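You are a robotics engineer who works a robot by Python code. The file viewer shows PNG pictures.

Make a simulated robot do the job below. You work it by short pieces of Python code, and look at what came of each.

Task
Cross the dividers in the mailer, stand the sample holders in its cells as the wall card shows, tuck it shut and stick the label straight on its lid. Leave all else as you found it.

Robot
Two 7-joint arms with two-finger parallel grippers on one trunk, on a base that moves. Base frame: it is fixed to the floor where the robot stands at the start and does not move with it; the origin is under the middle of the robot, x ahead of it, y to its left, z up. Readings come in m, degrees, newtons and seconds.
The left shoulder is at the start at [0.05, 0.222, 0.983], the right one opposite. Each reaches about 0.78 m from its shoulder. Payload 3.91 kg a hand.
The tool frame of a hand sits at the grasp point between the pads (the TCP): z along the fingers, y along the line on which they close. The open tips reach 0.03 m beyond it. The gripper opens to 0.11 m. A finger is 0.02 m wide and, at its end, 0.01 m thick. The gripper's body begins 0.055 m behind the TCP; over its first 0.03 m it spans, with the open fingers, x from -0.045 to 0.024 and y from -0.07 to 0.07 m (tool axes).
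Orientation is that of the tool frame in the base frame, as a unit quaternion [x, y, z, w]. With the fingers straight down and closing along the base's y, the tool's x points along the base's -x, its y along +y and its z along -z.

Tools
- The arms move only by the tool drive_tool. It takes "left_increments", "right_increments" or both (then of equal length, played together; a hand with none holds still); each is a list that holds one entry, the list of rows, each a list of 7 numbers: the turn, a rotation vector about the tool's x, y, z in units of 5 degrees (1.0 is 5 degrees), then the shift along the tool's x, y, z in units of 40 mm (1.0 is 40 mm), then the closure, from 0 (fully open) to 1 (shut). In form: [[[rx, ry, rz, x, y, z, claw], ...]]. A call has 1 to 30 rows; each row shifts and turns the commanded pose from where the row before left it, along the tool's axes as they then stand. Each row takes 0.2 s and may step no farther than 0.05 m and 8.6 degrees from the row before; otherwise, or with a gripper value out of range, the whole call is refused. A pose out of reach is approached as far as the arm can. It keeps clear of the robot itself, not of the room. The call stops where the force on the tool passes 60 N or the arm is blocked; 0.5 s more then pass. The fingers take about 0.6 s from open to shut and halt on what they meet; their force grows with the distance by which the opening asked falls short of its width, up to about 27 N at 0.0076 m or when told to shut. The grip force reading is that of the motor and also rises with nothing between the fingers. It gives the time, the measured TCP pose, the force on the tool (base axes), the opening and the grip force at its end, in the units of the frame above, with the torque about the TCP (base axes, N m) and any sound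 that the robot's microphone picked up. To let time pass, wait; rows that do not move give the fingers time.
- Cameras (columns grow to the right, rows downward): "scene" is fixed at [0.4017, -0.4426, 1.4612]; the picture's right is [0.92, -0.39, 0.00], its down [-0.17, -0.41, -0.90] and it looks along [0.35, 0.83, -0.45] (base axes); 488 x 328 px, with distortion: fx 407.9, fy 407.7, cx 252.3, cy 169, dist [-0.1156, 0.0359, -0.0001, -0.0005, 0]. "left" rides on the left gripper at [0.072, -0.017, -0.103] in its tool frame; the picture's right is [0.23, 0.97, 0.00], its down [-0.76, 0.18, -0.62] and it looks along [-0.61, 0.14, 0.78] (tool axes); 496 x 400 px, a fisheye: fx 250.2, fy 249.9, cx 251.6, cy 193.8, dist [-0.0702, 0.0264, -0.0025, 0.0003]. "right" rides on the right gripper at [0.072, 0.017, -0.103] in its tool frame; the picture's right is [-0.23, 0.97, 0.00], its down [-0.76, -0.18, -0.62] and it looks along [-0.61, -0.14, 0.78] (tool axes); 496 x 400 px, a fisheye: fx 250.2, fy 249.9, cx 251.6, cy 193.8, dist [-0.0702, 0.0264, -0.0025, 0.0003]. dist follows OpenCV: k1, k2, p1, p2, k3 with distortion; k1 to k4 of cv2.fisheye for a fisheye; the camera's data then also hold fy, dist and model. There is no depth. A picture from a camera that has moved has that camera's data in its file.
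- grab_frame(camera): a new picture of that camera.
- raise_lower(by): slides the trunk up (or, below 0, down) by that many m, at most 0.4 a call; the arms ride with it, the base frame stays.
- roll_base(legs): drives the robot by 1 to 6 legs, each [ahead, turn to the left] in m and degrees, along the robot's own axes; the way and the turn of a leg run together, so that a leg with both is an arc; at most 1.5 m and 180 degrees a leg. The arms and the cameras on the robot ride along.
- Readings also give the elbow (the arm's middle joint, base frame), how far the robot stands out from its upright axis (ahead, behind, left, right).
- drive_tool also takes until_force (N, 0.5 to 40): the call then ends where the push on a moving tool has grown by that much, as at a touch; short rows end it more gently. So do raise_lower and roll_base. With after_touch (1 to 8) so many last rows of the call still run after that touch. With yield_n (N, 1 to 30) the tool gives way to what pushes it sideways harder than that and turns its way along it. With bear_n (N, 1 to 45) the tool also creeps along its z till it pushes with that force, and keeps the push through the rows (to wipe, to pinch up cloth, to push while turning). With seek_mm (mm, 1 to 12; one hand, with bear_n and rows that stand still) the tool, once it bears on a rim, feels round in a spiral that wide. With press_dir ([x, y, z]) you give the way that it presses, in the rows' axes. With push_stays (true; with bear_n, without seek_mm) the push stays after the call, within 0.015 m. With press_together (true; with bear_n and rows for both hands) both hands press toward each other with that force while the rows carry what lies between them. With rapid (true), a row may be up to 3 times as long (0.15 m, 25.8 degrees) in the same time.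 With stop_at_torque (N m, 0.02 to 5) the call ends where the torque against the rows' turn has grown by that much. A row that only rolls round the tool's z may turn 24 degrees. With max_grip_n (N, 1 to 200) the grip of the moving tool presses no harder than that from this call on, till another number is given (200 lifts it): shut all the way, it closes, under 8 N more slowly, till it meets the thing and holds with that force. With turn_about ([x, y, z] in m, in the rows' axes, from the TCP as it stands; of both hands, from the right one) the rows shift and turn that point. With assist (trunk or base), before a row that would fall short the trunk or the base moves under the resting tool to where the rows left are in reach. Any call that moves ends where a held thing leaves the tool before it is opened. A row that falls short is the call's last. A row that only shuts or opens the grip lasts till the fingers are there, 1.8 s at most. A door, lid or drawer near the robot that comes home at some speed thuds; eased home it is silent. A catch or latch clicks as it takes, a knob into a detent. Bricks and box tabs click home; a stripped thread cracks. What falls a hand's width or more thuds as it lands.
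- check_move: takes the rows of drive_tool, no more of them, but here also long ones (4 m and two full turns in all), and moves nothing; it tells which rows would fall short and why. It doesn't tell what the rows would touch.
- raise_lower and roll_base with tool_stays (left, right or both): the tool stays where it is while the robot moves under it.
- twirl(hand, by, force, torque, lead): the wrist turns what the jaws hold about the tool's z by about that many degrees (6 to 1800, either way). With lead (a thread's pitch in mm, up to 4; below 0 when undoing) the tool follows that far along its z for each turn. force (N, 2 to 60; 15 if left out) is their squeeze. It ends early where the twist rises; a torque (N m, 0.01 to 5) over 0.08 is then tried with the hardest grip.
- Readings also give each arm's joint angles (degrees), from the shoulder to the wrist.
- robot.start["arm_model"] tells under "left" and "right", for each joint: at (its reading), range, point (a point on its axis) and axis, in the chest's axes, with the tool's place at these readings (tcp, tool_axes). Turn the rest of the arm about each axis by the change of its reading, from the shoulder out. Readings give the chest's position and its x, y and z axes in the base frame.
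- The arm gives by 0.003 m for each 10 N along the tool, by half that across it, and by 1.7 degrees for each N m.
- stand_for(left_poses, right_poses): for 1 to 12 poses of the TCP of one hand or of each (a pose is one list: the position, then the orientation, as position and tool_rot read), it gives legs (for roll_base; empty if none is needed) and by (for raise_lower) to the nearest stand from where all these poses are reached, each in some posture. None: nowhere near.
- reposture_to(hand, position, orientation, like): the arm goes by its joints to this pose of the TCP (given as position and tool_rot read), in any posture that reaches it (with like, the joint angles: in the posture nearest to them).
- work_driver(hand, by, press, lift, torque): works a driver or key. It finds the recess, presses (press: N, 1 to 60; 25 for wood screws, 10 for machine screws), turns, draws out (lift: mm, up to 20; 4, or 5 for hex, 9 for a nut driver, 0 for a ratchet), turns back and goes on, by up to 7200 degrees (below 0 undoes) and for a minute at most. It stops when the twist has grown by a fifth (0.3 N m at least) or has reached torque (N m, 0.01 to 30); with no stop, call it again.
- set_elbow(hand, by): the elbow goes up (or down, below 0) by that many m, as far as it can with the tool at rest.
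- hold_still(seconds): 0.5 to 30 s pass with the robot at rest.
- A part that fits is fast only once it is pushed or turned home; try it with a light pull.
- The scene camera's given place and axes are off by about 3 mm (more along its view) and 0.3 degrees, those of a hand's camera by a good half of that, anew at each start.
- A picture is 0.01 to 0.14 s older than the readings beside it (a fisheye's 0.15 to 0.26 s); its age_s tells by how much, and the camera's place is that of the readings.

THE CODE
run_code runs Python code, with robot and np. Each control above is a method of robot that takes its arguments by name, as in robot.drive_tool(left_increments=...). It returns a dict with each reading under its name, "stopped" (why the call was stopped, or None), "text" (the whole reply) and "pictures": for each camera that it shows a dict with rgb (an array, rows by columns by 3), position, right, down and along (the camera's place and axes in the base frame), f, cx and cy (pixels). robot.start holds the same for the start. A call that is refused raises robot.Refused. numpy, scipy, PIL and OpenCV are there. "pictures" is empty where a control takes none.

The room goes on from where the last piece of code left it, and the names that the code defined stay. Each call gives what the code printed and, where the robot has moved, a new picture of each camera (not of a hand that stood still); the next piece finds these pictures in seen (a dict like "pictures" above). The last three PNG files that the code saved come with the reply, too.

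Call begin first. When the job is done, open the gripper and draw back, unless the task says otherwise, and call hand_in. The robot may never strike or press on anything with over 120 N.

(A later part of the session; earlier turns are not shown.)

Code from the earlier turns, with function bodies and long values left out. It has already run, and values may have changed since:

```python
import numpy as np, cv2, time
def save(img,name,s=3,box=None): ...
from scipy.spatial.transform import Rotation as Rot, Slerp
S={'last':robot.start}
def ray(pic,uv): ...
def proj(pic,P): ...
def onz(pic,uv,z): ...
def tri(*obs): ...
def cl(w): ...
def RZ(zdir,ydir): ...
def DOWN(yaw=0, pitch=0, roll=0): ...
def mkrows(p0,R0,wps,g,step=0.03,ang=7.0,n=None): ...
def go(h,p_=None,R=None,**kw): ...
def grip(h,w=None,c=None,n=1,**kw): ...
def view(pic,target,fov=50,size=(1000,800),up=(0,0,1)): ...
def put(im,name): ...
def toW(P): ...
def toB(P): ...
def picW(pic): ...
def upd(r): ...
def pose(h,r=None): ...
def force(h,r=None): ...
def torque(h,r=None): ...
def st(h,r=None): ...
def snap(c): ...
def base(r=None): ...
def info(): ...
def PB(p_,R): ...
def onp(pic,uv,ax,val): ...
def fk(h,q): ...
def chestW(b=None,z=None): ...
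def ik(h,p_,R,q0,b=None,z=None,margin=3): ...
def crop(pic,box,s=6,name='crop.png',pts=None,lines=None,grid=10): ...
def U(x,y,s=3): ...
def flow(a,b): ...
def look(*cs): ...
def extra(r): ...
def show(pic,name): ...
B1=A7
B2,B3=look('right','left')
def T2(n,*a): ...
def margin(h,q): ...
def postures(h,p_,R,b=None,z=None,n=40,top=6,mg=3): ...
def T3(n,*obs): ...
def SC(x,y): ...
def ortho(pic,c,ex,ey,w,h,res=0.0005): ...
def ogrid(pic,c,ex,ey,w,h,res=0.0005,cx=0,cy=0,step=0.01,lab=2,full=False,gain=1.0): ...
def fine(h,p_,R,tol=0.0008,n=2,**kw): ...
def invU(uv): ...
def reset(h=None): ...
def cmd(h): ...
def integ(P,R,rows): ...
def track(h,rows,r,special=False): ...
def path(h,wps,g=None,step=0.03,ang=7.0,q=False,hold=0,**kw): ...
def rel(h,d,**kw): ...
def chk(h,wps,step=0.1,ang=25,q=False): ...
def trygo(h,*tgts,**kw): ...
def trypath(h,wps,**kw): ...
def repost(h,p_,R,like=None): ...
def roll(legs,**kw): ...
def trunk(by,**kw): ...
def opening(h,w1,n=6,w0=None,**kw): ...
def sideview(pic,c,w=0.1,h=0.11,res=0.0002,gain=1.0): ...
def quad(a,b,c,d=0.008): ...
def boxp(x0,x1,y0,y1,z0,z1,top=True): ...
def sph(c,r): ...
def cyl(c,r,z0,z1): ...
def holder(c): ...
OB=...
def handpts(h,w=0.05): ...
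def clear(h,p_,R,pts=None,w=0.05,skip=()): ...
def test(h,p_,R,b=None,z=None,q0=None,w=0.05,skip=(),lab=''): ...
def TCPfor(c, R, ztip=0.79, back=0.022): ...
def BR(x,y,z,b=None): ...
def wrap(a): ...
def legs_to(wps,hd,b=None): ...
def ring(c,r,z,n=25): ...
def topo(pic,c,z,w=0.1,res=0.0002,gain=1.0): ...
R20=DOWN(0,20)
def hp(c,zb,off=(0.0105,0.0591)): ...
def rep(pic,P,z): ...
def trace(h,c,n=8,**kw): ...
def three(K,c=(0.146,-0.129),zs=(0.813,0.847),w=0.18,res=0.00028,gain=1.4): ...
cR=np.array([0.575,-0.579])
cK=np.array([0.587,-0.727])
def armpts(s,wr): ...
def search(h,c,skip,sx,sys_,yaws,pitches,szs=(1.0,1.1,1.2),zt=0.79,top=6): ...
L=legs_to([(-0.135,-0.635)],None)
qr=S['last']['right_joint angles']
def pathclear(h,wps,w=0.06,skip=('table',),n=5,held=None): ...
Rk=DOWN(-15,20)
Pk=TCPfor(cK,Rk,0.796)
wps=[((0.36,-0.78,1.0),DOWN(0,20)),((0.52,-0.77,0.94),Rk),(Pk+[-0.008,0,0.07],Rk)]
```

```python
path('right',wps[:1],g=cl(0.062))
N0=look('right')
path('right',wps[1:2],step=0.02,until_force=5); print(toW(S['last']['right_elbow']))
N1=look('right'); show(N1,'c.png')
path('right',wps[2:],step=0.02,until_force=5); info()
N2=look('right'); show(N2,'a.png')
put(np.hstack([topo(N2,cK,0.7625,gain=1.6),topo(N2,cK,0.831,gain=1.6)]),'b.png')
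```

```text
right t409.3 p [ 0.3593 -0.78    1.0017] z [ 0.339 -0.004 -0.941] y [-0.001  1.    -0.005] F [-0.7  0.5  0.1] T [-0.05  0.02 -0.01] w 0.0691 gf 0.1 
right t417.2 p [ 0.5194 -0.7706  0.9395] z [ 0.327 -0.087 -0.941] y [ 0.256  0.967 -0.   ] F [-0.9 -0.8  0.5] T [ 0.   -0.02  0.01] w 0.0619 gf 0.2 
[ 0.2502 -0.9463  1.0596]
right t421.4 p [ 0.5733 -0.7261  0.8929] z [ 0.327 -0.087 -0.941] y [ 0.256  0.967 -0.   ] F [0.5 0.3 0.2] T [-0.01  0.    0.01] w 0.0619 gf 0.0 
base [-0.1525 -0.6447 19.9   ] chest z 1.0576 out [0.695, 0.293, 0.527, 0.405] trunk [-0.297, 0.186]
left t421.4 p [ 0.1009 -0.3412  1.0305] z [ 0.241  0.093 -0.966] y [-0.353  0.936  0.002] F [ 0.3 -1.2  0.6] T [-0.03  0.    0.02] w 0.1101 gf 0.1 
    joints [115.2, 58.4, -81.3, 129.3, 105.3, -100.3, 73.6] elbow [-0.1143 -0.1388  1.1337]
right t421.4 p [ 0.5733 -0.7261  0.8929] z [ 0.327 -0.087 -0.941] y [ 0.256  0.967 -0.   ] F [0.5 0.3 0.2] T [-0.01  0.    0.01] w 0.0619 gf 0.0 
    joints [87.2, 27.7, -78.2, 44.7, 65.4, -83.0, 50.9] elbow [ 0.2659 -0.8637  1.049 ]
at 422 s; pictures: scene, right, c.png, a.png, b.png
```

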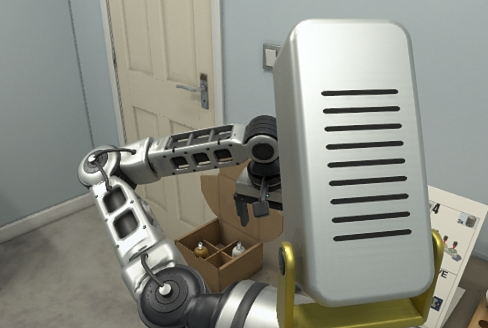

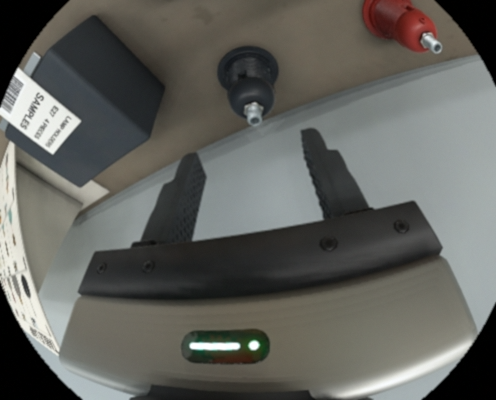

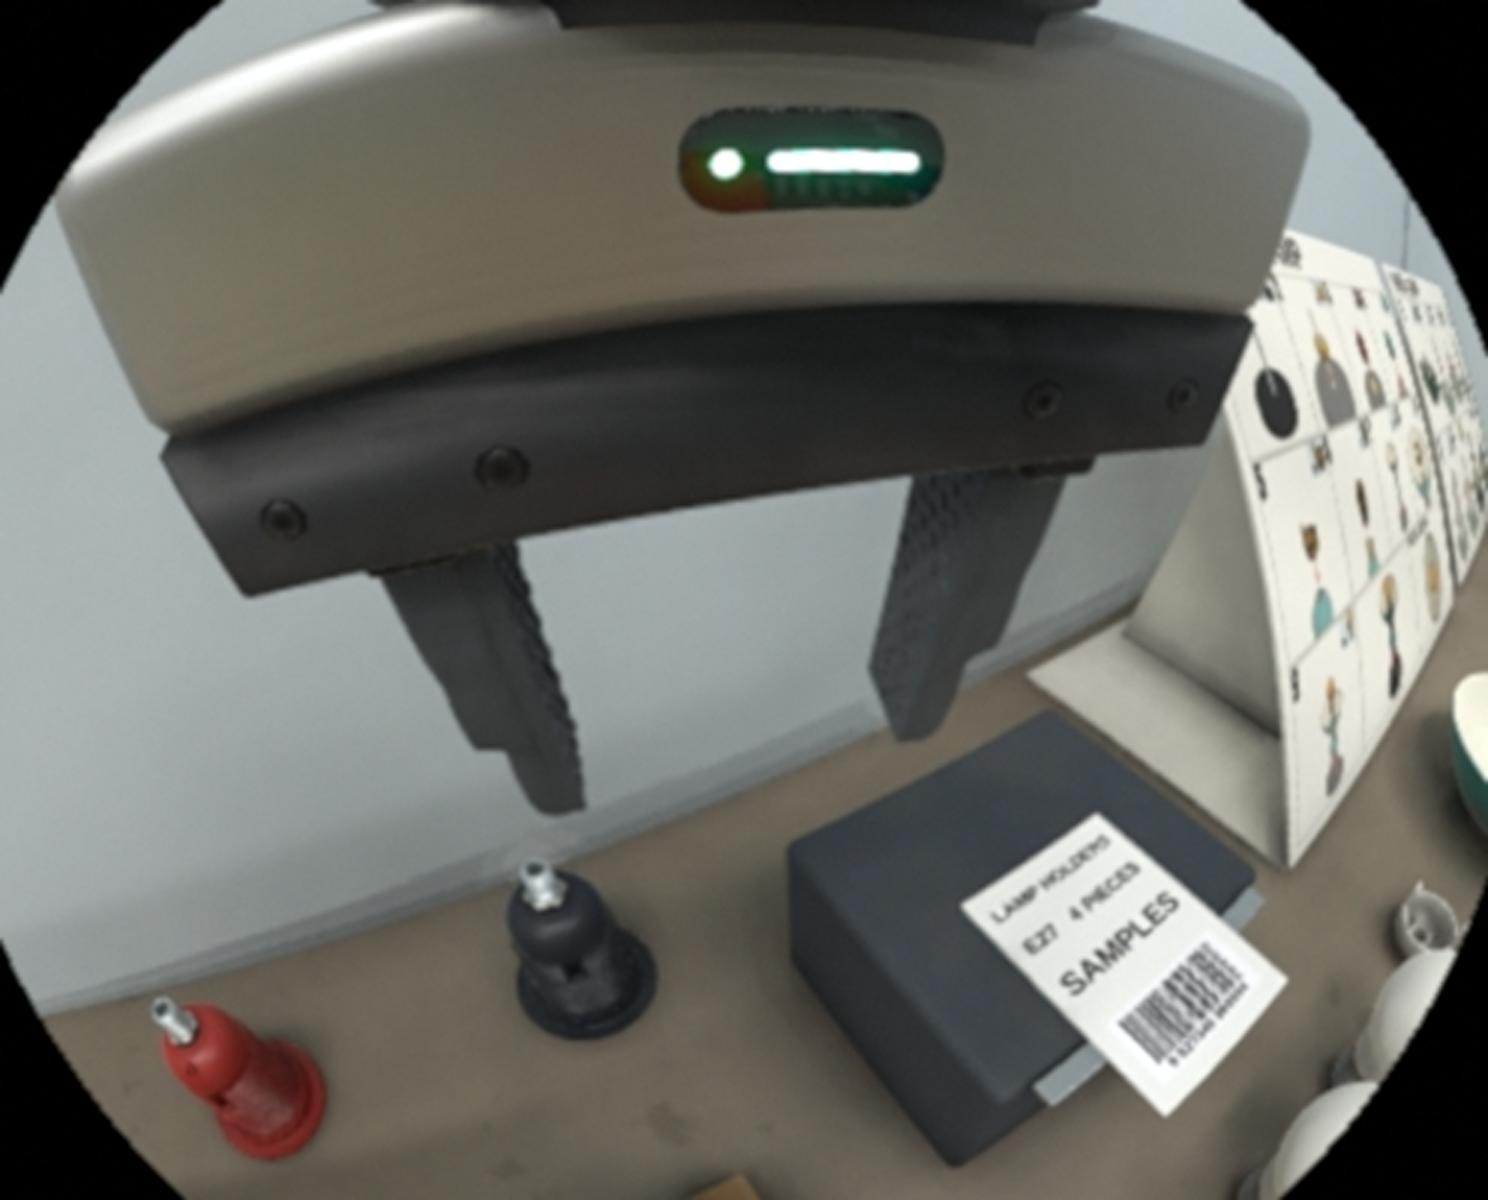

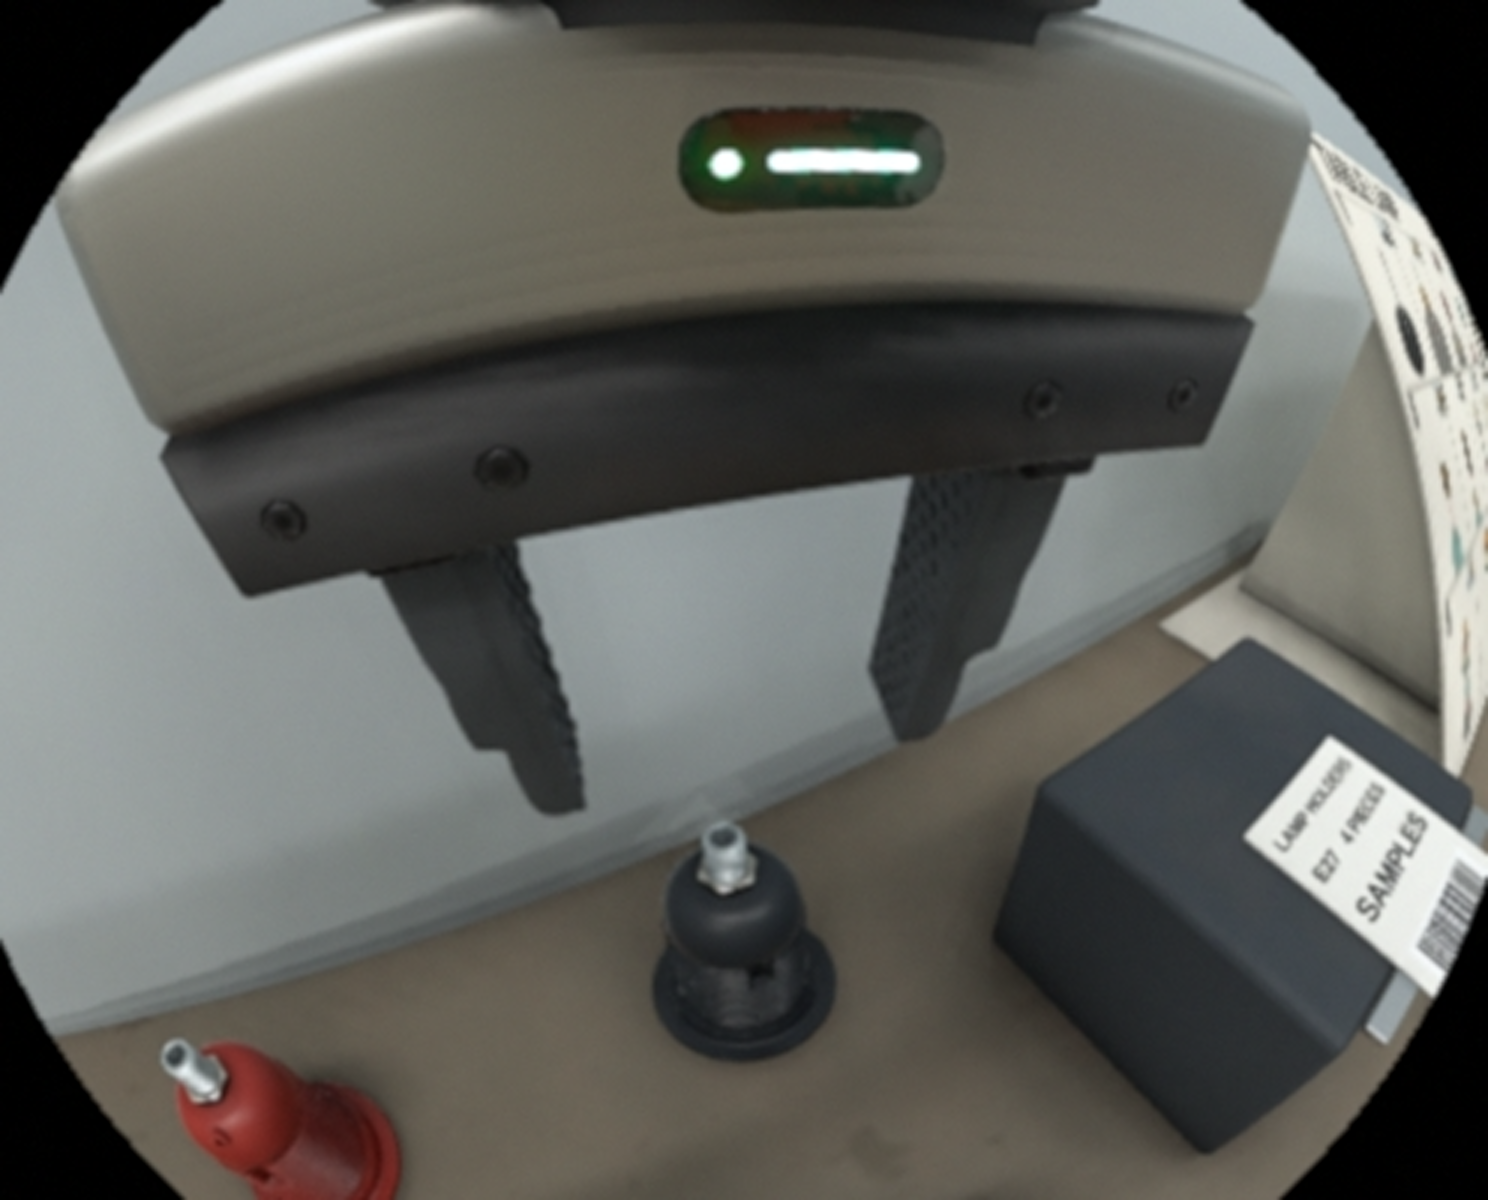

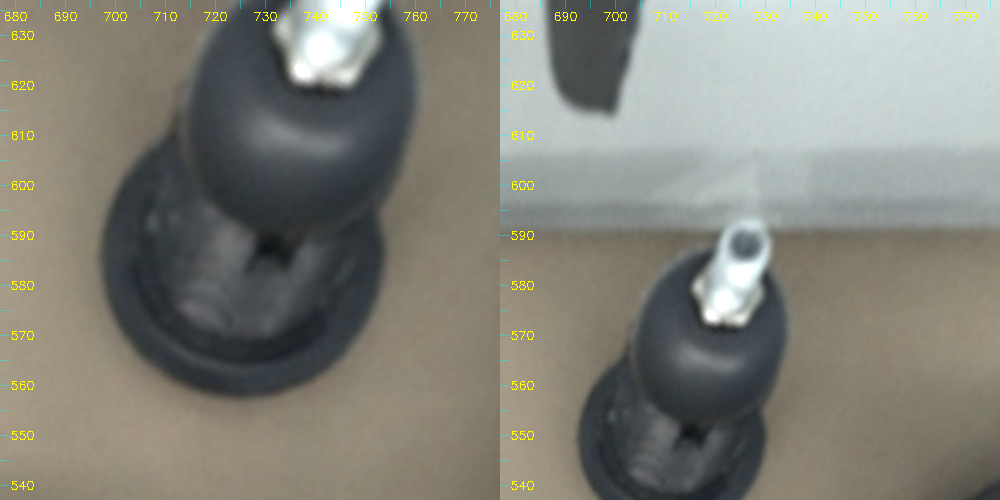

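```python
rt=T2('red top',N1,(162,1006),N2,(178,1055),B1,(523,685)); print('red base',onz(N1,U(270,1097),0.7625))
LBL=T2('labBL',N1,(961,905),N2,(1243,836),B1,(862,752),B2,(893,759)); LBR=T2('labBR',N1,(1096,812),N2,(1331,736),B1,(959,752),B2,(966,728))
LFL=T2('labFL',N1,(1165,1116),B1,(860,867),B2,(968,856)); LFR=T2('labFR',N1,(1288,979),B1,(972,866),B2,(1041,817))
put(ogrid(N1,(0.47,-0.858,0.835),(0,-1,0),(1,0,0),0.16,0.18,0.00025,0.858,0.47,step=0.005,lab=4),'c.png')
cK=np.array([0.587,-0.7258]); Pk=TCPfor(cK,Rk,0.796)
go('right',Pk+[0,0,0.04],Rk,step=0.012); go('right',Pk,Rk,step=0.008,hold=2,until_force=3)
grip('right',c=1.0,max_grip_n=15); upd(robot.hold_still(seconds=0.5)); st('right')
PG,RG=pose('right')
rel('right',(-0.006,0,0.06),step=0.01,hold=2)
N3=look('right'); show(N3,'a.png'); st('right')
```

```text
red top [ 0.5779 -0.5748  0.8276] [1.5, 1.2, 2.8]
red base [ 0.5734 -0.5787  0.7625]
labBL [ 0.5061 -0.8282  0.8356] [1.0, 0.1, 0.9, 0.4]
labBR [ 0.5058 -0.8886  0.8358] [1.4, 0.9, 1.0, 0.1]
labFL [ 0.4165 -0.8282  0.8342] [0.7, 0.6, 0.4]
labFR [ 0.4167 -0.8886  0.8336] [0.6, 1.1, 0.9]
right t422.9 p [ 0.581  -0.7229  0.8636] z [ 0.334 -0.089 -0.938] y [0.262 0.965 0.002] F [ 0.6  0.5 -0.7] T [ 0.03  0.01 -0.02] w 0.0619 gf 0.0 
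right t425.1 p [ 0.581  -0.7235  0.8241] z [ 0.334 -0.089 -0.938] y [0.262 0.965 0.002] F [-0.3 -0.7  0.4] T [ 0.05 -0.    0.02] w 0.0619 gf 0.0 
right t426.6 p [ 0.5811 -0.7234  0.8242] z [ 0.334 -0.089 -0.938] y [0.262 0.965 0.002] F [ 0.7 -0.6  0.2] T [ 0.   -0.02 -0.01] w 0.0366 gf 13.0 
right t427.1 p [ 0.5811 -0.7234  0.8242] z [ 0.334 -0.089 -0.938] y [0.262 0.965 0.002] F [0.3 1.1 0.4] T [ 0.02  0.01 -0.04] w 0.0366 gf 13.1 
right t429.0 p [ 0.5739 -0.7233  0.8849] z [ 0.334 -0.089 -0.938] y [0.262 0.965 0.002] F [-0.3  0.3 -0.4] T [ 0.01  0.03 -0.01] w 0.0366 gf 12.9 
right t429.5 p [ 0.5739 -0.7232  0.8848] z [ 0.334 -0.089 -0.938] y [0.262 0.965 0.002] F [-0.1  0.5 -1.2] T [-0.03 -0.01 -0.02] w 0.0366 gf 13.3
at 430 s; pictures: scene, right, c.png, a.png
```

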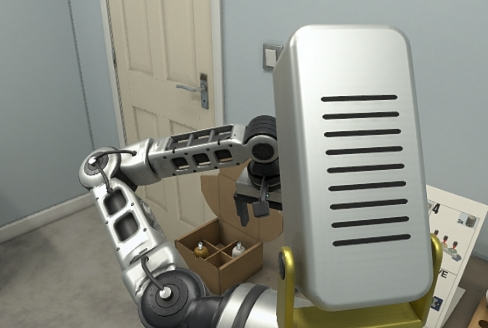

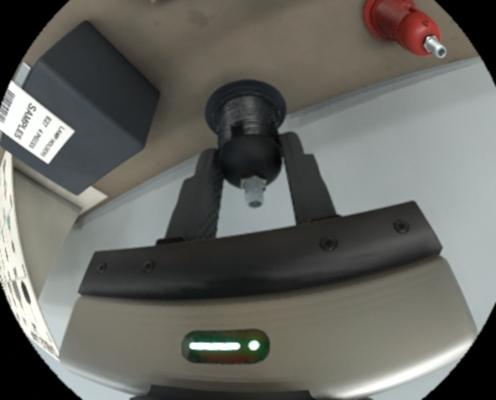

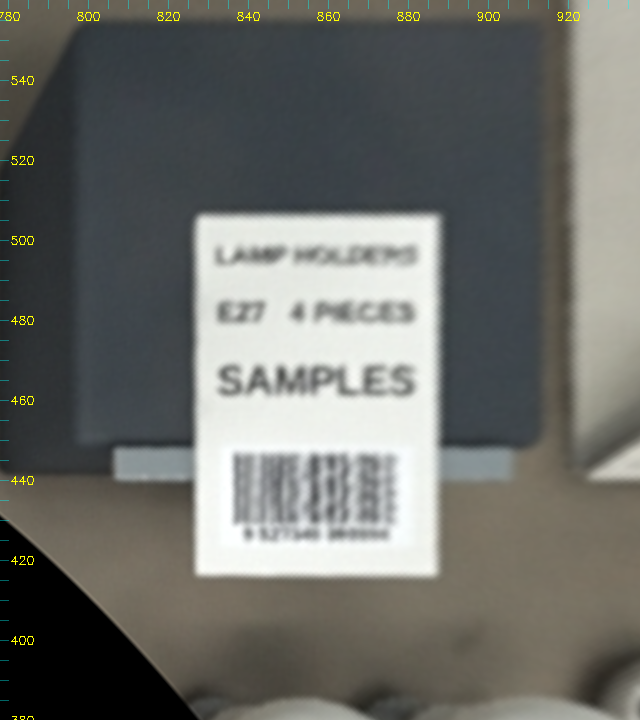

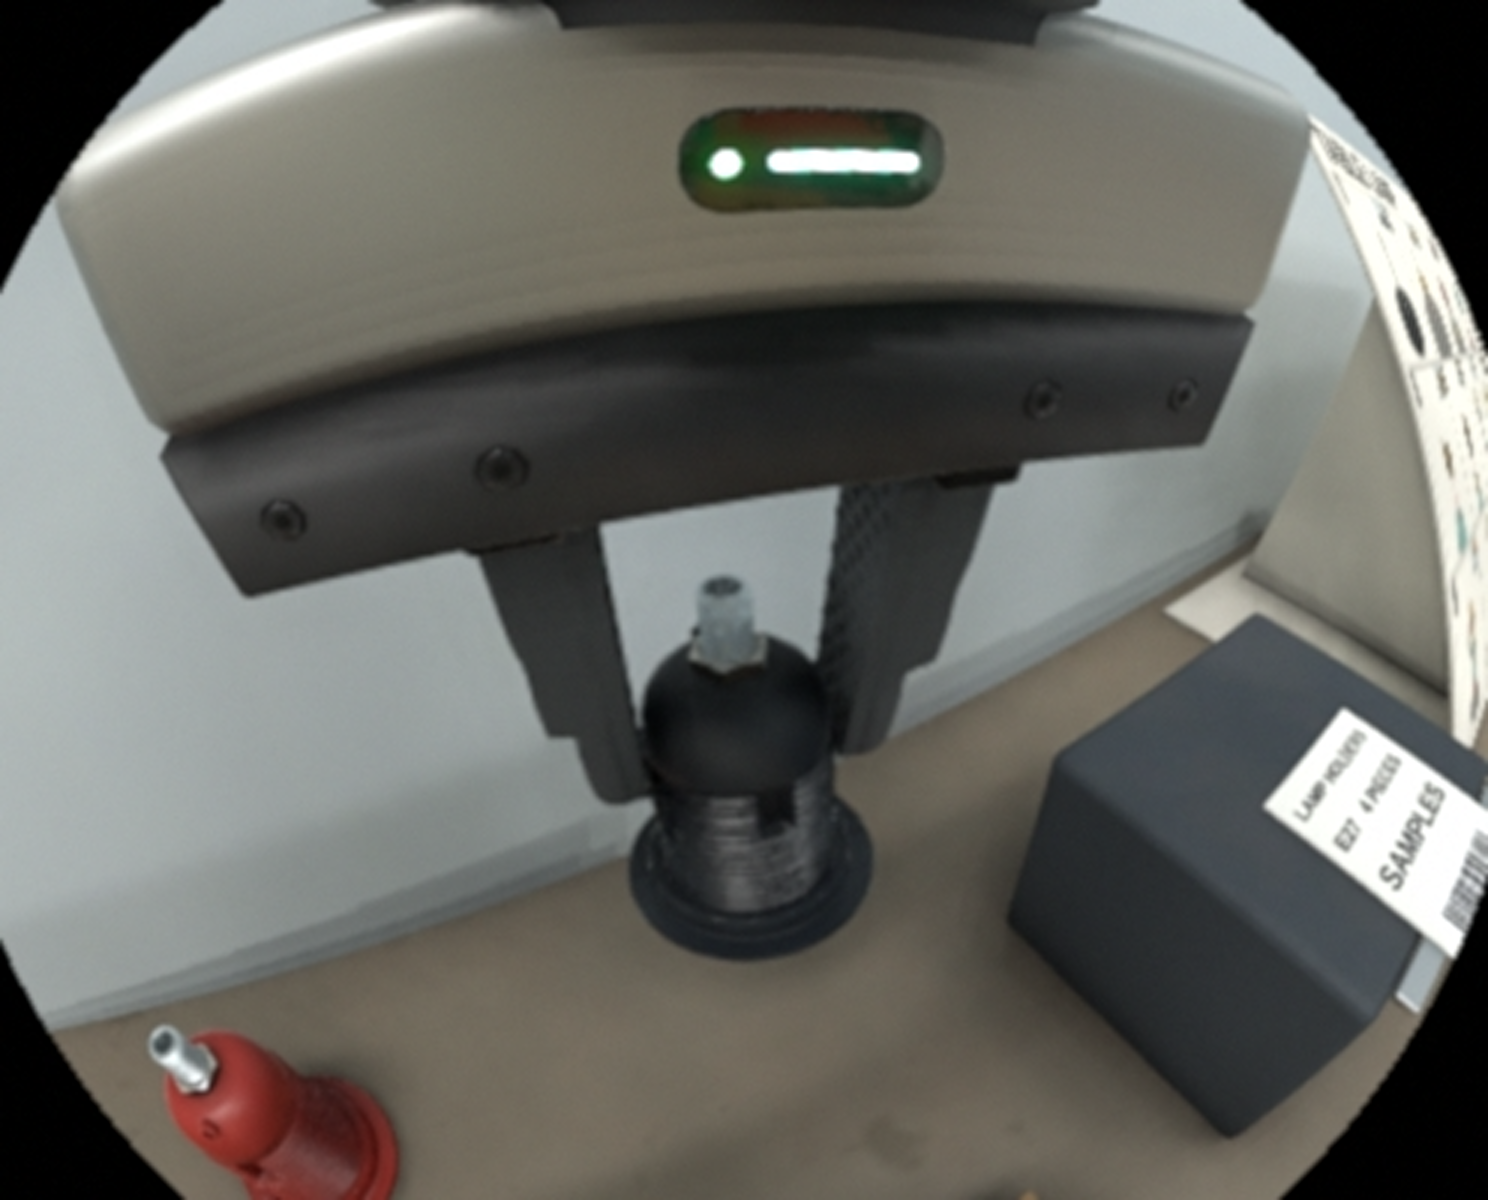

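```python
offK=(0.0064,0.0642); del OB['black']
path('right',[((0.52,-0.77,0.95),Rk),((0.36,-0.78,1.0),DOWN(0,20)),(BR(0.34,-0.2,1.04),DOWN(20,20))],step=0.025)
roll([[-0.2,0]]); trunk(0.13)
roll(legs_to([(-0.335,-0.1)],0)); info()
```

```text
right t433.4 p [ 0.2341 -0.7178  1.0387] z [ 0.325  0.116 -0.939] y [-0.345  0.939 -0.003] F [ 0.4  1.  -0.4] T [-0.01 -0.01 -0.02] w 0.0366 gf 13.3 
base [-0.3388 -0.7118 19.4   ]
chest z 1.183
base [-0.3256 -0.1024 -0.4   ]
base [-0.3256 -0.1024 -0.4   ] chest z 1.1835 out [0.368, 0.293, 0.526, 0.527] trunk [-0.425, 0.057]
left t447.6 p [0.0147 0.0961 1.1588] z [ 0.257  0.002 -0.966] y [-0.009  1.    -0.   ] F [-0.5  0.6  0.1] T [-0.01 -0.01  0.01] w 0.1101 gf 0.1 
    joints [115.7, 58.3, -81.1, 128.9, 105.8, -100.6, 73.4] elbow [-0.1172  0.3571  1.2613]
right t447.6 p [ 0.011  -0.3049  1.1688] z [ 0.344  0.001 -0.939] y [-0.002  1.    -0.   ] F [ 0.7  0.  -0.4] T [ 0.03 -0.01 -0.02] w 0.0366 gf 12.7 
    joints [107.8, 57.1, -69.6, 131.3, 101.4, -104.5, 74.8] elbow [-0.1145 -0.568   1.2446]
at 448 s; pictures: scene, right, left
```

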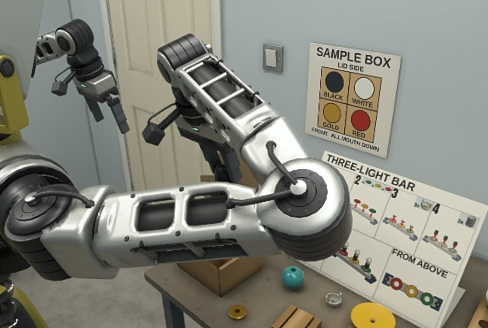

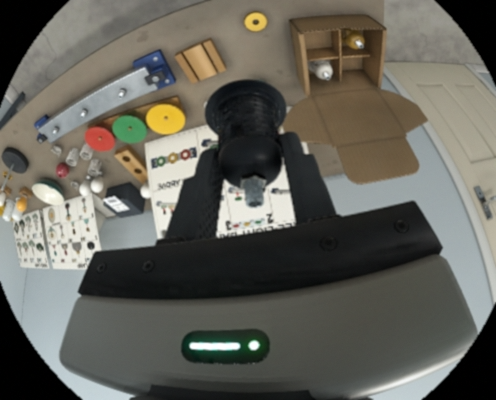

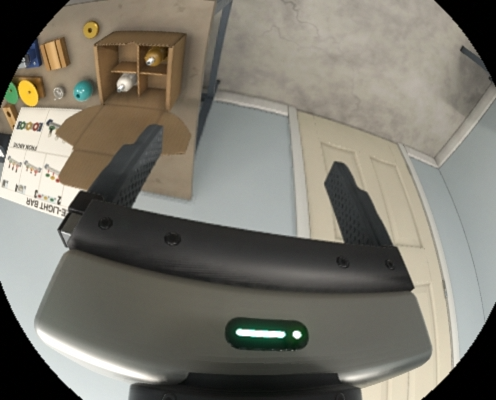

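```python
cell=(0.184,-0.094)
trypath('right',[((0.08,-0.13,1.0),R20),(hp((0.17,-0.094),0.87,offK),R20)])
go('right',hp(cell,0.852,offK),R20,hold=1); go('right',hp(cell,0.819,offK),R20,step=0.008,hold=2)
K1=look('right'); show(K1,'a.png'); P,R=pose('right'); st('right'); print(K1['position'])
put(np.hstack([ogrid(K1,(0.165,-0.11,z),(0,-1,0),(1,0,0),0.15,0.15,0.00025,0.11,0.165,step=0.005,lab=4,gain=1.8) for z in (0.813,P[2]-0.0632)]),'b.png')
```

```text
right t450.7 p [ 0.1642 -0.0958  0.9313] z [ 0.344  0.001 -0.939] y [-0.002  1.    -0.   ] F [-0.1 -0.4  0.2] T [-0.02  0.01  0.04] w 0.0366 gf 13.1 
right t451.5 p [ 0.1769 -0.0933  0.9172] z [ 0.344  0.001 -0.939] y [-0.002  1.    -0.   ] F [ 0.4 -0.1 -0.8] T [0.   0.01 0.01] w 0.0366 gf 13.3 
right t452.9 p [ 0.1776 -0.094   0.8819] z [ 0.344  0.001 -0.939] y [-0.002  1.    -0.   ] F [1.1 0.9 0. ] T [0.02 0.01 0.  ] w 0.0366 gf 13.3 
right t453.4 p [ 0.1774 -0.0939  0.8819] z [ 0.344  0.001 -0.939] y [-0.002  1.    -0.   ] F [-0.4 -0.6 -0.7] T [ 0.    0.01 -0.02] w 0.0366 gf 13.2 
[ 0.0735 -0.0776  0.9549]
at 453 s; pictures: scene, right, a.png, b.png
```

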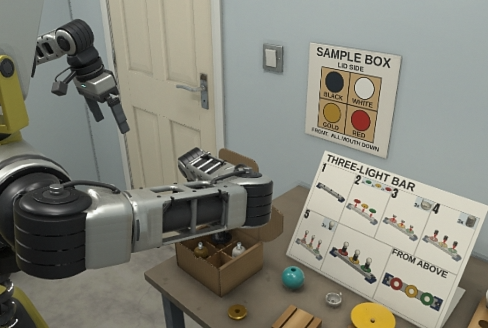

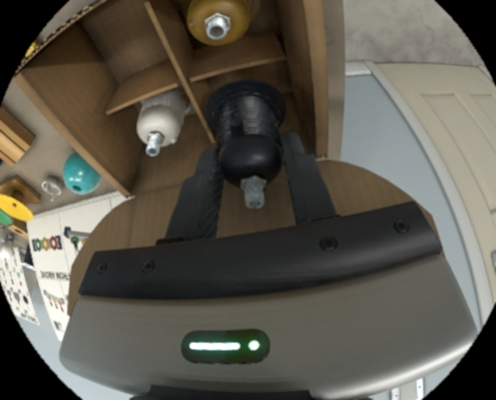

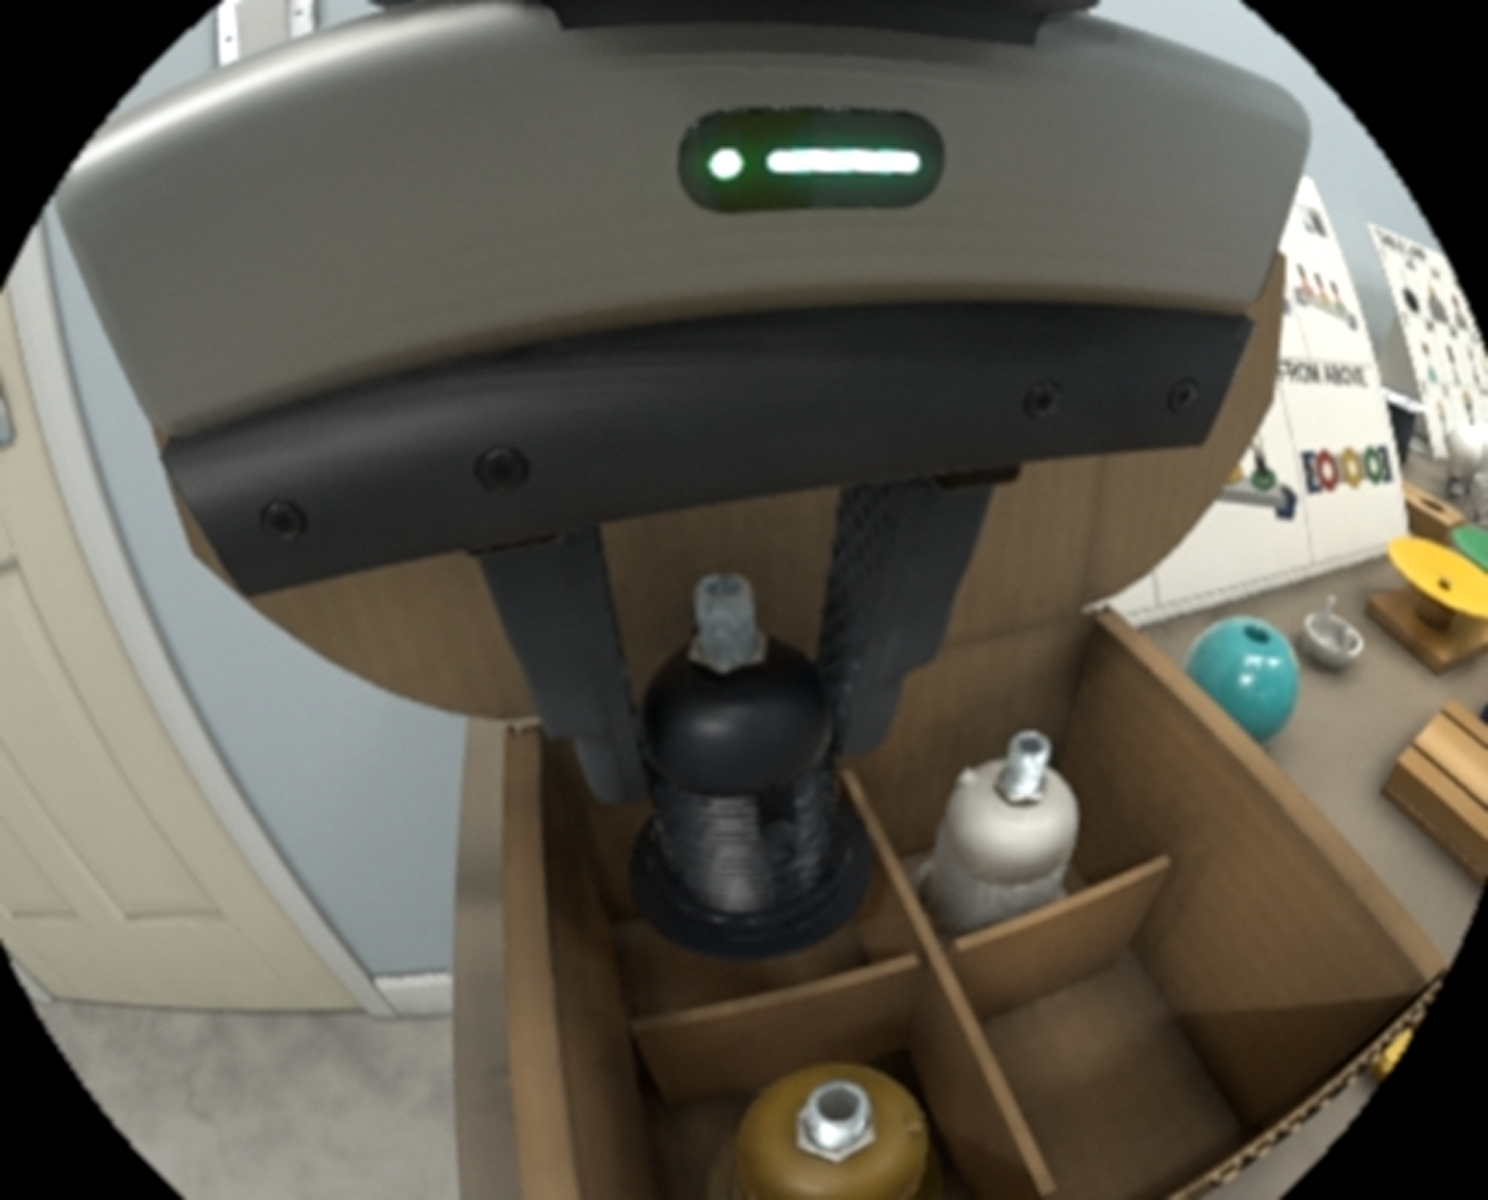

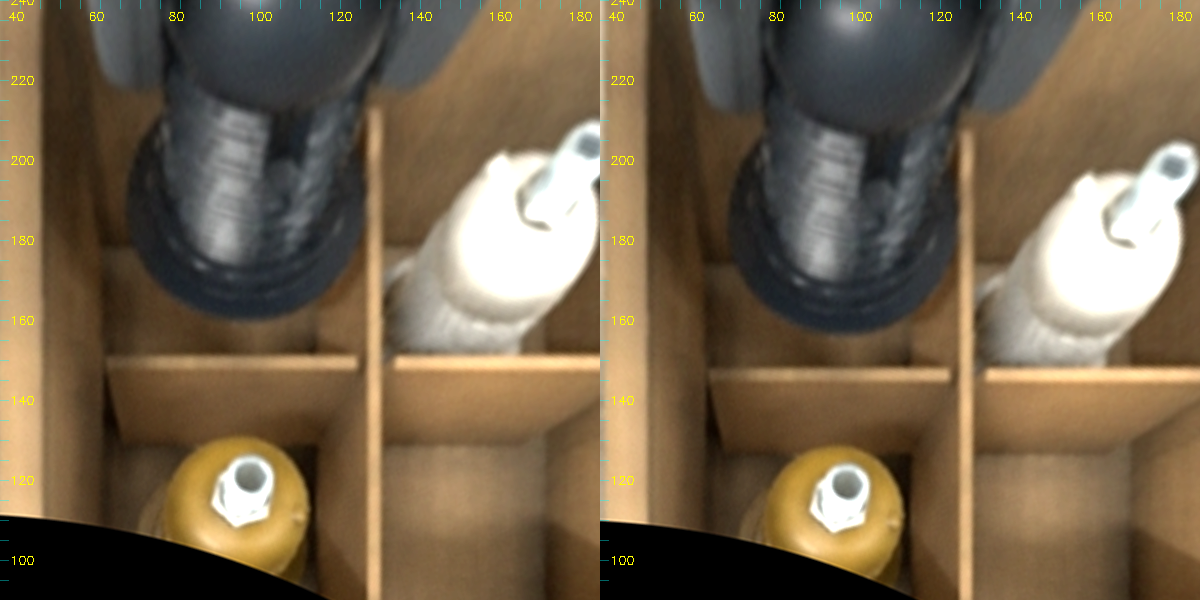

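```python
rel('right',(-0.002,0.0012,-0.002),step=0.002,q=True)
r=rel('right',(0,0,-0.058),step=0.002,until_force=2.0)
K2=look('right')
opening('right',0.0425,n=1)
K5=look('right')
rel('right',(-0.002,0,0.08),step=0.008,hold=1)
go('right',(0.135,-0.135,0.92),DOWN(0,0)); grip('right',w=0.11)
K3=look('right'); put(three(K3,zs=(0.813,0.763)),'a.png')
put(np.hstack([ogrid(K,(0.15,-0.12,0.813),(0,-1,0),(1,0,0),0.17,0.17,0.00028,0.12,0.15,step=0.005,lab=4,gain=1.6) for K in (K2,K5)]),'c.png')
```

```text
>> stopped in row 29 (right hand): the force on the tool changed by as much as was asked; the commanded pose now lies on the row's line, as far along as the tool got
right t460.3 p [ 0.1763 -0.0938  0.8275] z [ 0.344  0.001 -0.939] y [-0.002  1.    -0.   ] F [0.2 0.  1. ] T [0.03 0.03 0.03] w 0.0366 gf 12.8 STOP:stopped in row 29 (right hand): the force on the tool changed by as much as was asked; the commanded pose now lies on the row's line, as far along as the tool got
right t461.7 p [ 0.1764 -0.0938  0.8275] z [ 0.344  0.001 -0.939] y [-0.002  1.    -0.   ] F [0.  0.1 0. ] T [0.03 0.01 0.02] w 0.0419 gf 0.0 
right t464.8 p [ 0.1734 -0.0921  0.9078] z [ 0.344  0.001 -0.939] y [-0.002  1.    -0.   ] F [-0.7 -0.3 -0.3] T [-0.02 -0.04 -0.01] w 0.0419 gf 0.1 
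right t466.0 p [ 0.135  -0.135   0.9223] z [-0.005  0.003 -1.   ] y [-0.001  1.     0.003] F [-0.8  0.5 -0.8] T [0.01 0.01 0.  ] w 0.0419 gf 0.1 
right t466.7 p [ 0.1349 -0.1349  0.9223] z [-0.005  0.003 -1.   ] y [-0.001  1.     0.003] F [ 0.9  0.  -0.7] T [0.02 0.02 0.01] w 0.1101 gf 0.0
at 467 s; pictures: scene, right, a.png, c.png
```

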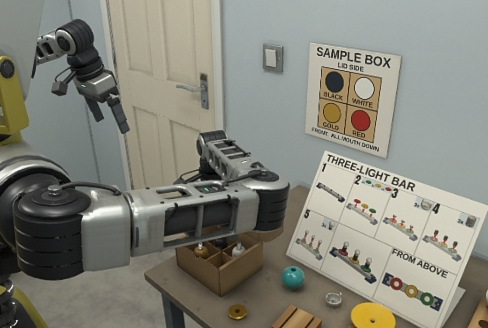

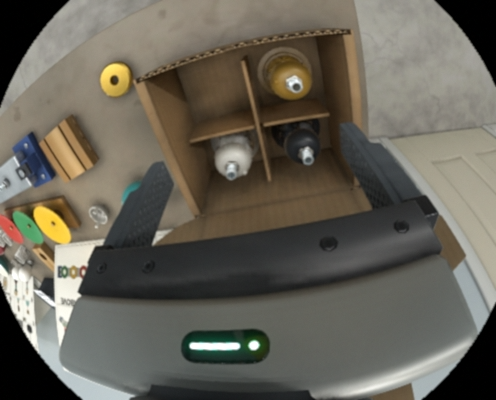

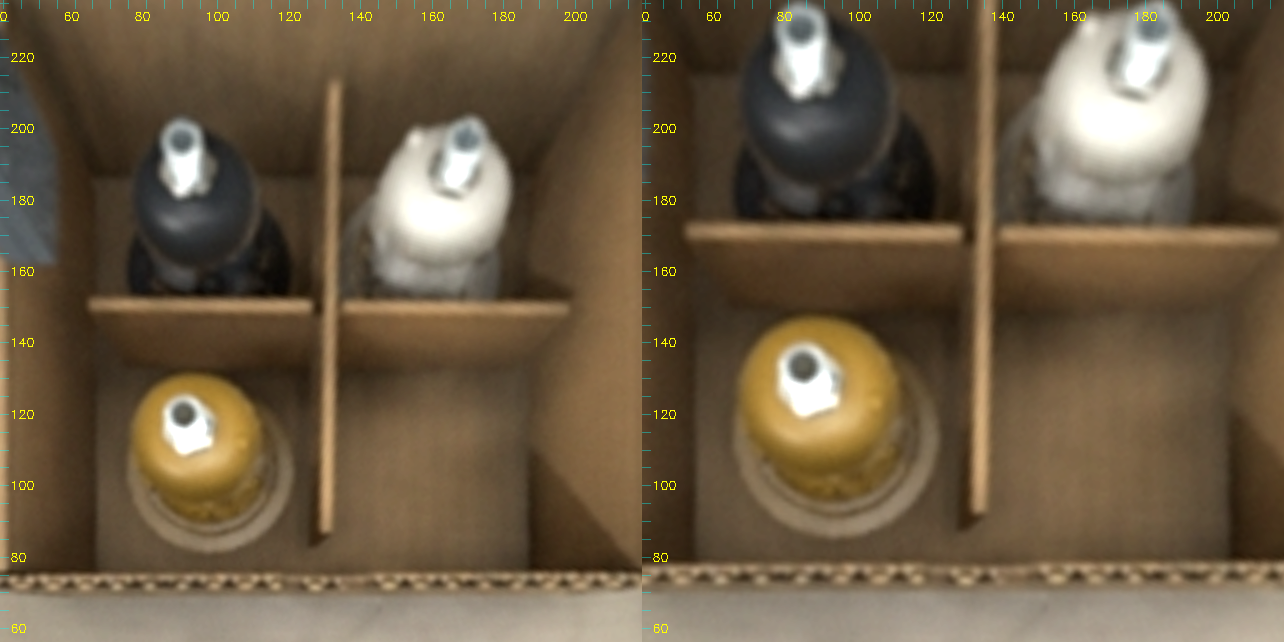

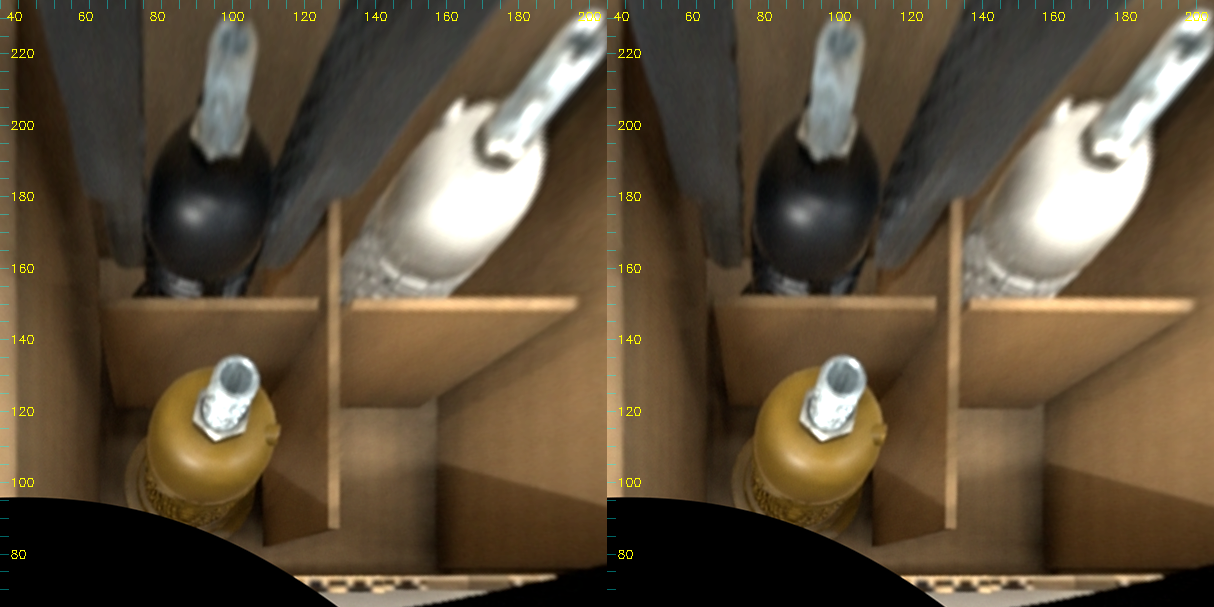

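```python
trypath('right',[((0.08,-0.15,1.02),DOWN(0,10)),(BR(0.34,-0.2,1.17),DOWN(0,20))])
def to_card_stand(xe=-0.158,ye=-0.64,hd=20):
    d=np.array([np.cos(np.radians(hd)),np.sin(np.radians(hd))]); s=np.array([xe,ye])-0.2*d
    roll(legs_to([s],hd)); trunk(1.054-S['last']['chest position'][2])
    b=base(); L=legs_to([(xe,ye)],None); print(L)
    roll(L[:-1]+[[L[-1][0]-0.04,0]]); b=base()
    roll([[(xe-b[0])/np.cos(np.radians(b[2])),0]])
to_card_stand(); info()
```

```text
right t470.1 p [ 0.0149 -0.3039  1.1702] z [ 0.337 -0.005 -0.941] y [ 0.003  1.    -0.004] F [ 0.7  0.7 -0.9] T [-0.02 -0.02 -0.03] w 0.1101 gf 0.1 
base [-0.3436 -0.7074 20.2   ]
chest z 1.0526
[[np.float64(0.19750610079448325), 0]]
base [-0.1906 -0.6588 20.5   ]
base [-0.1597 -0.649  20.4   ]
base [-0.1597 -0.649  20.4   ] chest z 1.0534 out [0.368, 0.293, 0.526, 0.524] trunk [-0.295, 0.187]
left t486.6 p [ 0.0906 -0.3375  1.0321] z [ 0.238  0.096 -0.966] y [-0.365  0.931  0.003] F [ 0.5 -1.2 -0.5] T [-0.01  0.02  0.03] w 0.1101 gf 0.0 
    joints [115.8, 58.2, -80.7, 128.5, 106.2, -101.0, 73.3] elbow [-0.1259 -0.1411  1.1333]
right t486.6 p [ 0.231  -0.7107  1.0428] z [ 0.316  0.116 -0.942] y [-0.354  0.935 -0.004] F [-0.4 -0.2 -0.1] T [ 0.02  0.01 -0.01] w 0.1101 gf 0.0 
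    joints [110.0, 56.5, -71.6, 129.8, 102.3, -104.1, 74.5] elbow [ 0.2059 -1.0014  1.1218]
at 487 s; pictures: scene, right, left
```

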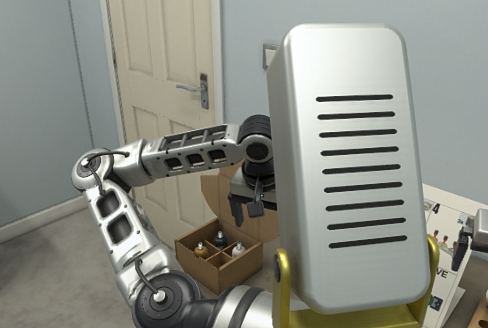

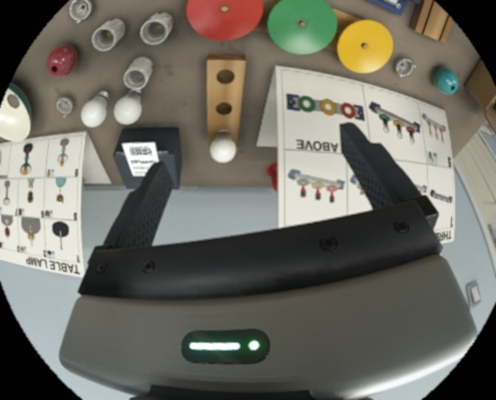

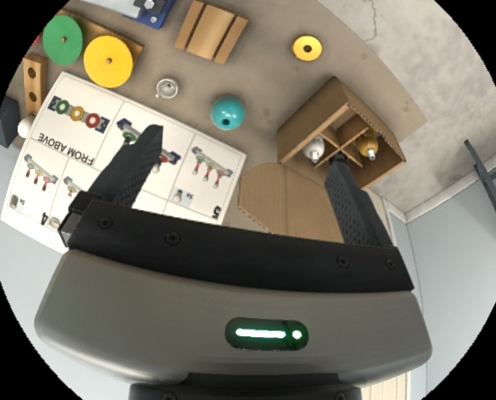

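```python
cR=np.array([0.5755,-0.5775]); OB['red']=holder(cR); qr=[80,20,-70,40,85,-60,-30]
for yw,pt in ((55,30),(60,30),(60,33),(55,35),(60,35),(65,35),(50,33)):
    R=DOWN(yw,pt); test('right',TCPfor(cR,R,0.795),R,q0=qr,w=0.055,skip=('red','table'),lab='red %d %d'%(yw,pt))
Rr=DOWN(60,33); Pr=TCPfor(cR,Rr,0.795); hd_=np.array([np.cos(np.radians(60)),np.sin(np.radians(60)),0])
wps=[((0.38,-0.78,1.0),DOWN(15,25)),((0.52,-0.74,0.93),DOWN(40,30)),(Pr-hd_*0.06+[0,0,0.05],Rr),(Pr-hd_*0.02+[0,0,0.03],Rr)]
pathclear('right',wps+[(Pr,Rr)],skip=('table','red')); a=chk('right',wps+[(Pr,Rr)],step=0.04,ang=10)
```

```text
red 55 30 right [ 0.569 -0.587  0.822] err 0.000 0 q [ 79.  15. -71.  27.  85. -61. -29.] m25 el [ 0.26 -0.79  1.  ] [(28, 'bulb'), (29, 'card'), (32, 'wall')]
red 60 30 right [ 0.57  -0.587  0.822] err 0.000 0 q [ 80.  11. -69.  17.  88. -62. -40.] m15 el [ 0.25 -0.77  1.01] [(29, 'bulb'), (29, 'wall'), (31, 'card')]
red 60 33 right [ 0.57  -0.588  0.821] err 0.000 0 q [ 78.  16. -69.  27.  88. -60. -37.] m25 el [ 0.26 -0.8   1.  ] [(22, 'bulb'), (31, 'wall'), (42, 'card')]
red 55 35 right [ 0.568 -0.588  0.821] err 0.000 0 q [ 76.  21. -70.  37.  85. -56. -25.] m35 el [ 0.26 -0.82  0.99] [(15, 'bulb'), (32, 'wall'), (42, 'card')]
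red 60 35 right [ 0.569 -0.588  0.821] err 0.000 0 q [ 77.  19. -68.  31.  88. -58. -35.] m29 el [ 0.26 -0.81  0.99] [(17, 'bulb'), (31, 'wall'), (46, 'strut')]
red 65 35 right [ 0.57  -0.589  0.821] err 0.000 0 q [ 78.  15. -66.  22.  91. -61. -47.] m20 el [ 0.26 -0.79  1.  ] [(22, 'bulb'), (29, 'wall'), (46, 'strut')]
red 50 33 right [ 0.568 -0.587  0.821] err 0.000 0 q [ 77.  20. -72.  38.  81. -56. -16.] m36 el [ 0.26 -0.82  1.  ] [(21, 'bulb'), (31, 'card'), (33, 'wall')]
  seg [ 0.38 -0.78  1.  ] min (96, 'card') err 0.0 q [ 99.  68. -77. 113.  82. -92.  49.]
  seg [ 0.52 -0.74  0.93] min (65, 'card') err 0.0 q [ 89.  53. -80.  77.  85. -69.   4.]
  seg [ 0.54  -0.64   0.871] min (45, 'card') err 0.0 q [ 82.  36. -78.  57.  93. -62. -22.]
  seg [ 0.56  -0.605  0.851] min (39, 'wall') err 0.0 q [ 81.  26. -78.  42.  93. -60. -29.]
  seg [ 0.57  -0.588  0.821] min (22, 'bulb') err 0.0 q [ 80.  17. -76.  27.  95. -58. -37.]
every row is in reach
at 487 s; pictures: scene
```

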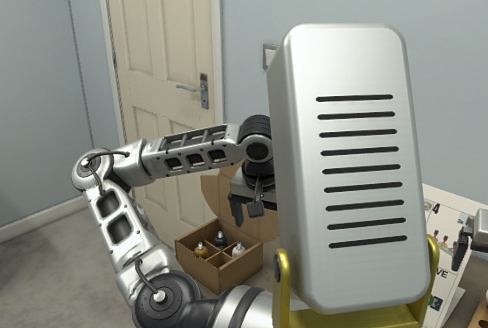

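```python
Rr=DOWN(57,31); Pr=TCPfor(cR,Rr,0.795); hd_=np.array([np.cos(np.radians(57)),np.sin(np.radians(57)),0])
wps=[((0.38,-0.78,1.0),DOWN(15,25)),((0.52,-0.74,0.93),DOWN(40,30)),(Pr-hd_*0.06+[0,0,0.045],Rr)]
path('right',wps[:2],g=cl(0.06),step=0.025)
path('right',wps[2:],step=0.015,until_force=5); info()
N2=look('right'); show(N2,'a.png')
put(np.hstack([topo(N2,cR,0.7625,gain=1.3),topo(N2,cR,0.831,gain=1.3)]),'b.png')
```

```text
right t489.9 p [ 0.5205 -0.742   0.9317] z [ 0.379  0.325 -0.866] y [-0.643  0.766  0.006] F [-0.1  0.7  0.7] T [ 0.01 -0.   -0.01] w 0.06 gf 0.1 
right t495.2 p [ 0.5371 -0.6368  0.8653] z [ 0.28   0.427 -0.86 ] y [-0.836  0.549  0.   ] F [0.2 0.1 0. ] T [ 0.01 -0.03  0.02] w 0.06 gf 0.0 
base [-0.1596 -0.649  20.4   ] chest z 1.0471 out [0.697, 0.293, 0.525, 0.443] trunk [-0.29, 0.192]
left t495.2 p [ 0.0906 -0.3375  1.0321] z [ 0.238  0.096 -0.966] y [-0.365  0.931  0.003] F [0.4 0.2 0.3] T [-0.    0.02  0.01] w 0.1101 gf 0.1 
    joints [116.3, 57.9, -80.4, 127.9, 106.8, -101.6, 73.2] elbow [-0.1253 -0.1386  1.1305]
right t495.2 p [ 0.5371 -0.6368  0.8653] z [ 0.28   0.427 -0.86 ] y [-0.836  0.549  0.   ] F [0.2 0.1 0. ] T [ 0.01 -0.03  0.02] w 0.06 gf 0.0 
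    joints [82.0, 35.6, -77.7, 58.4, 88.7, -63.3, -16.2] elbow [ 0.26   -0.8975  1.0165]
at 496 s; pictures: scene, right, a.png, b.png
```

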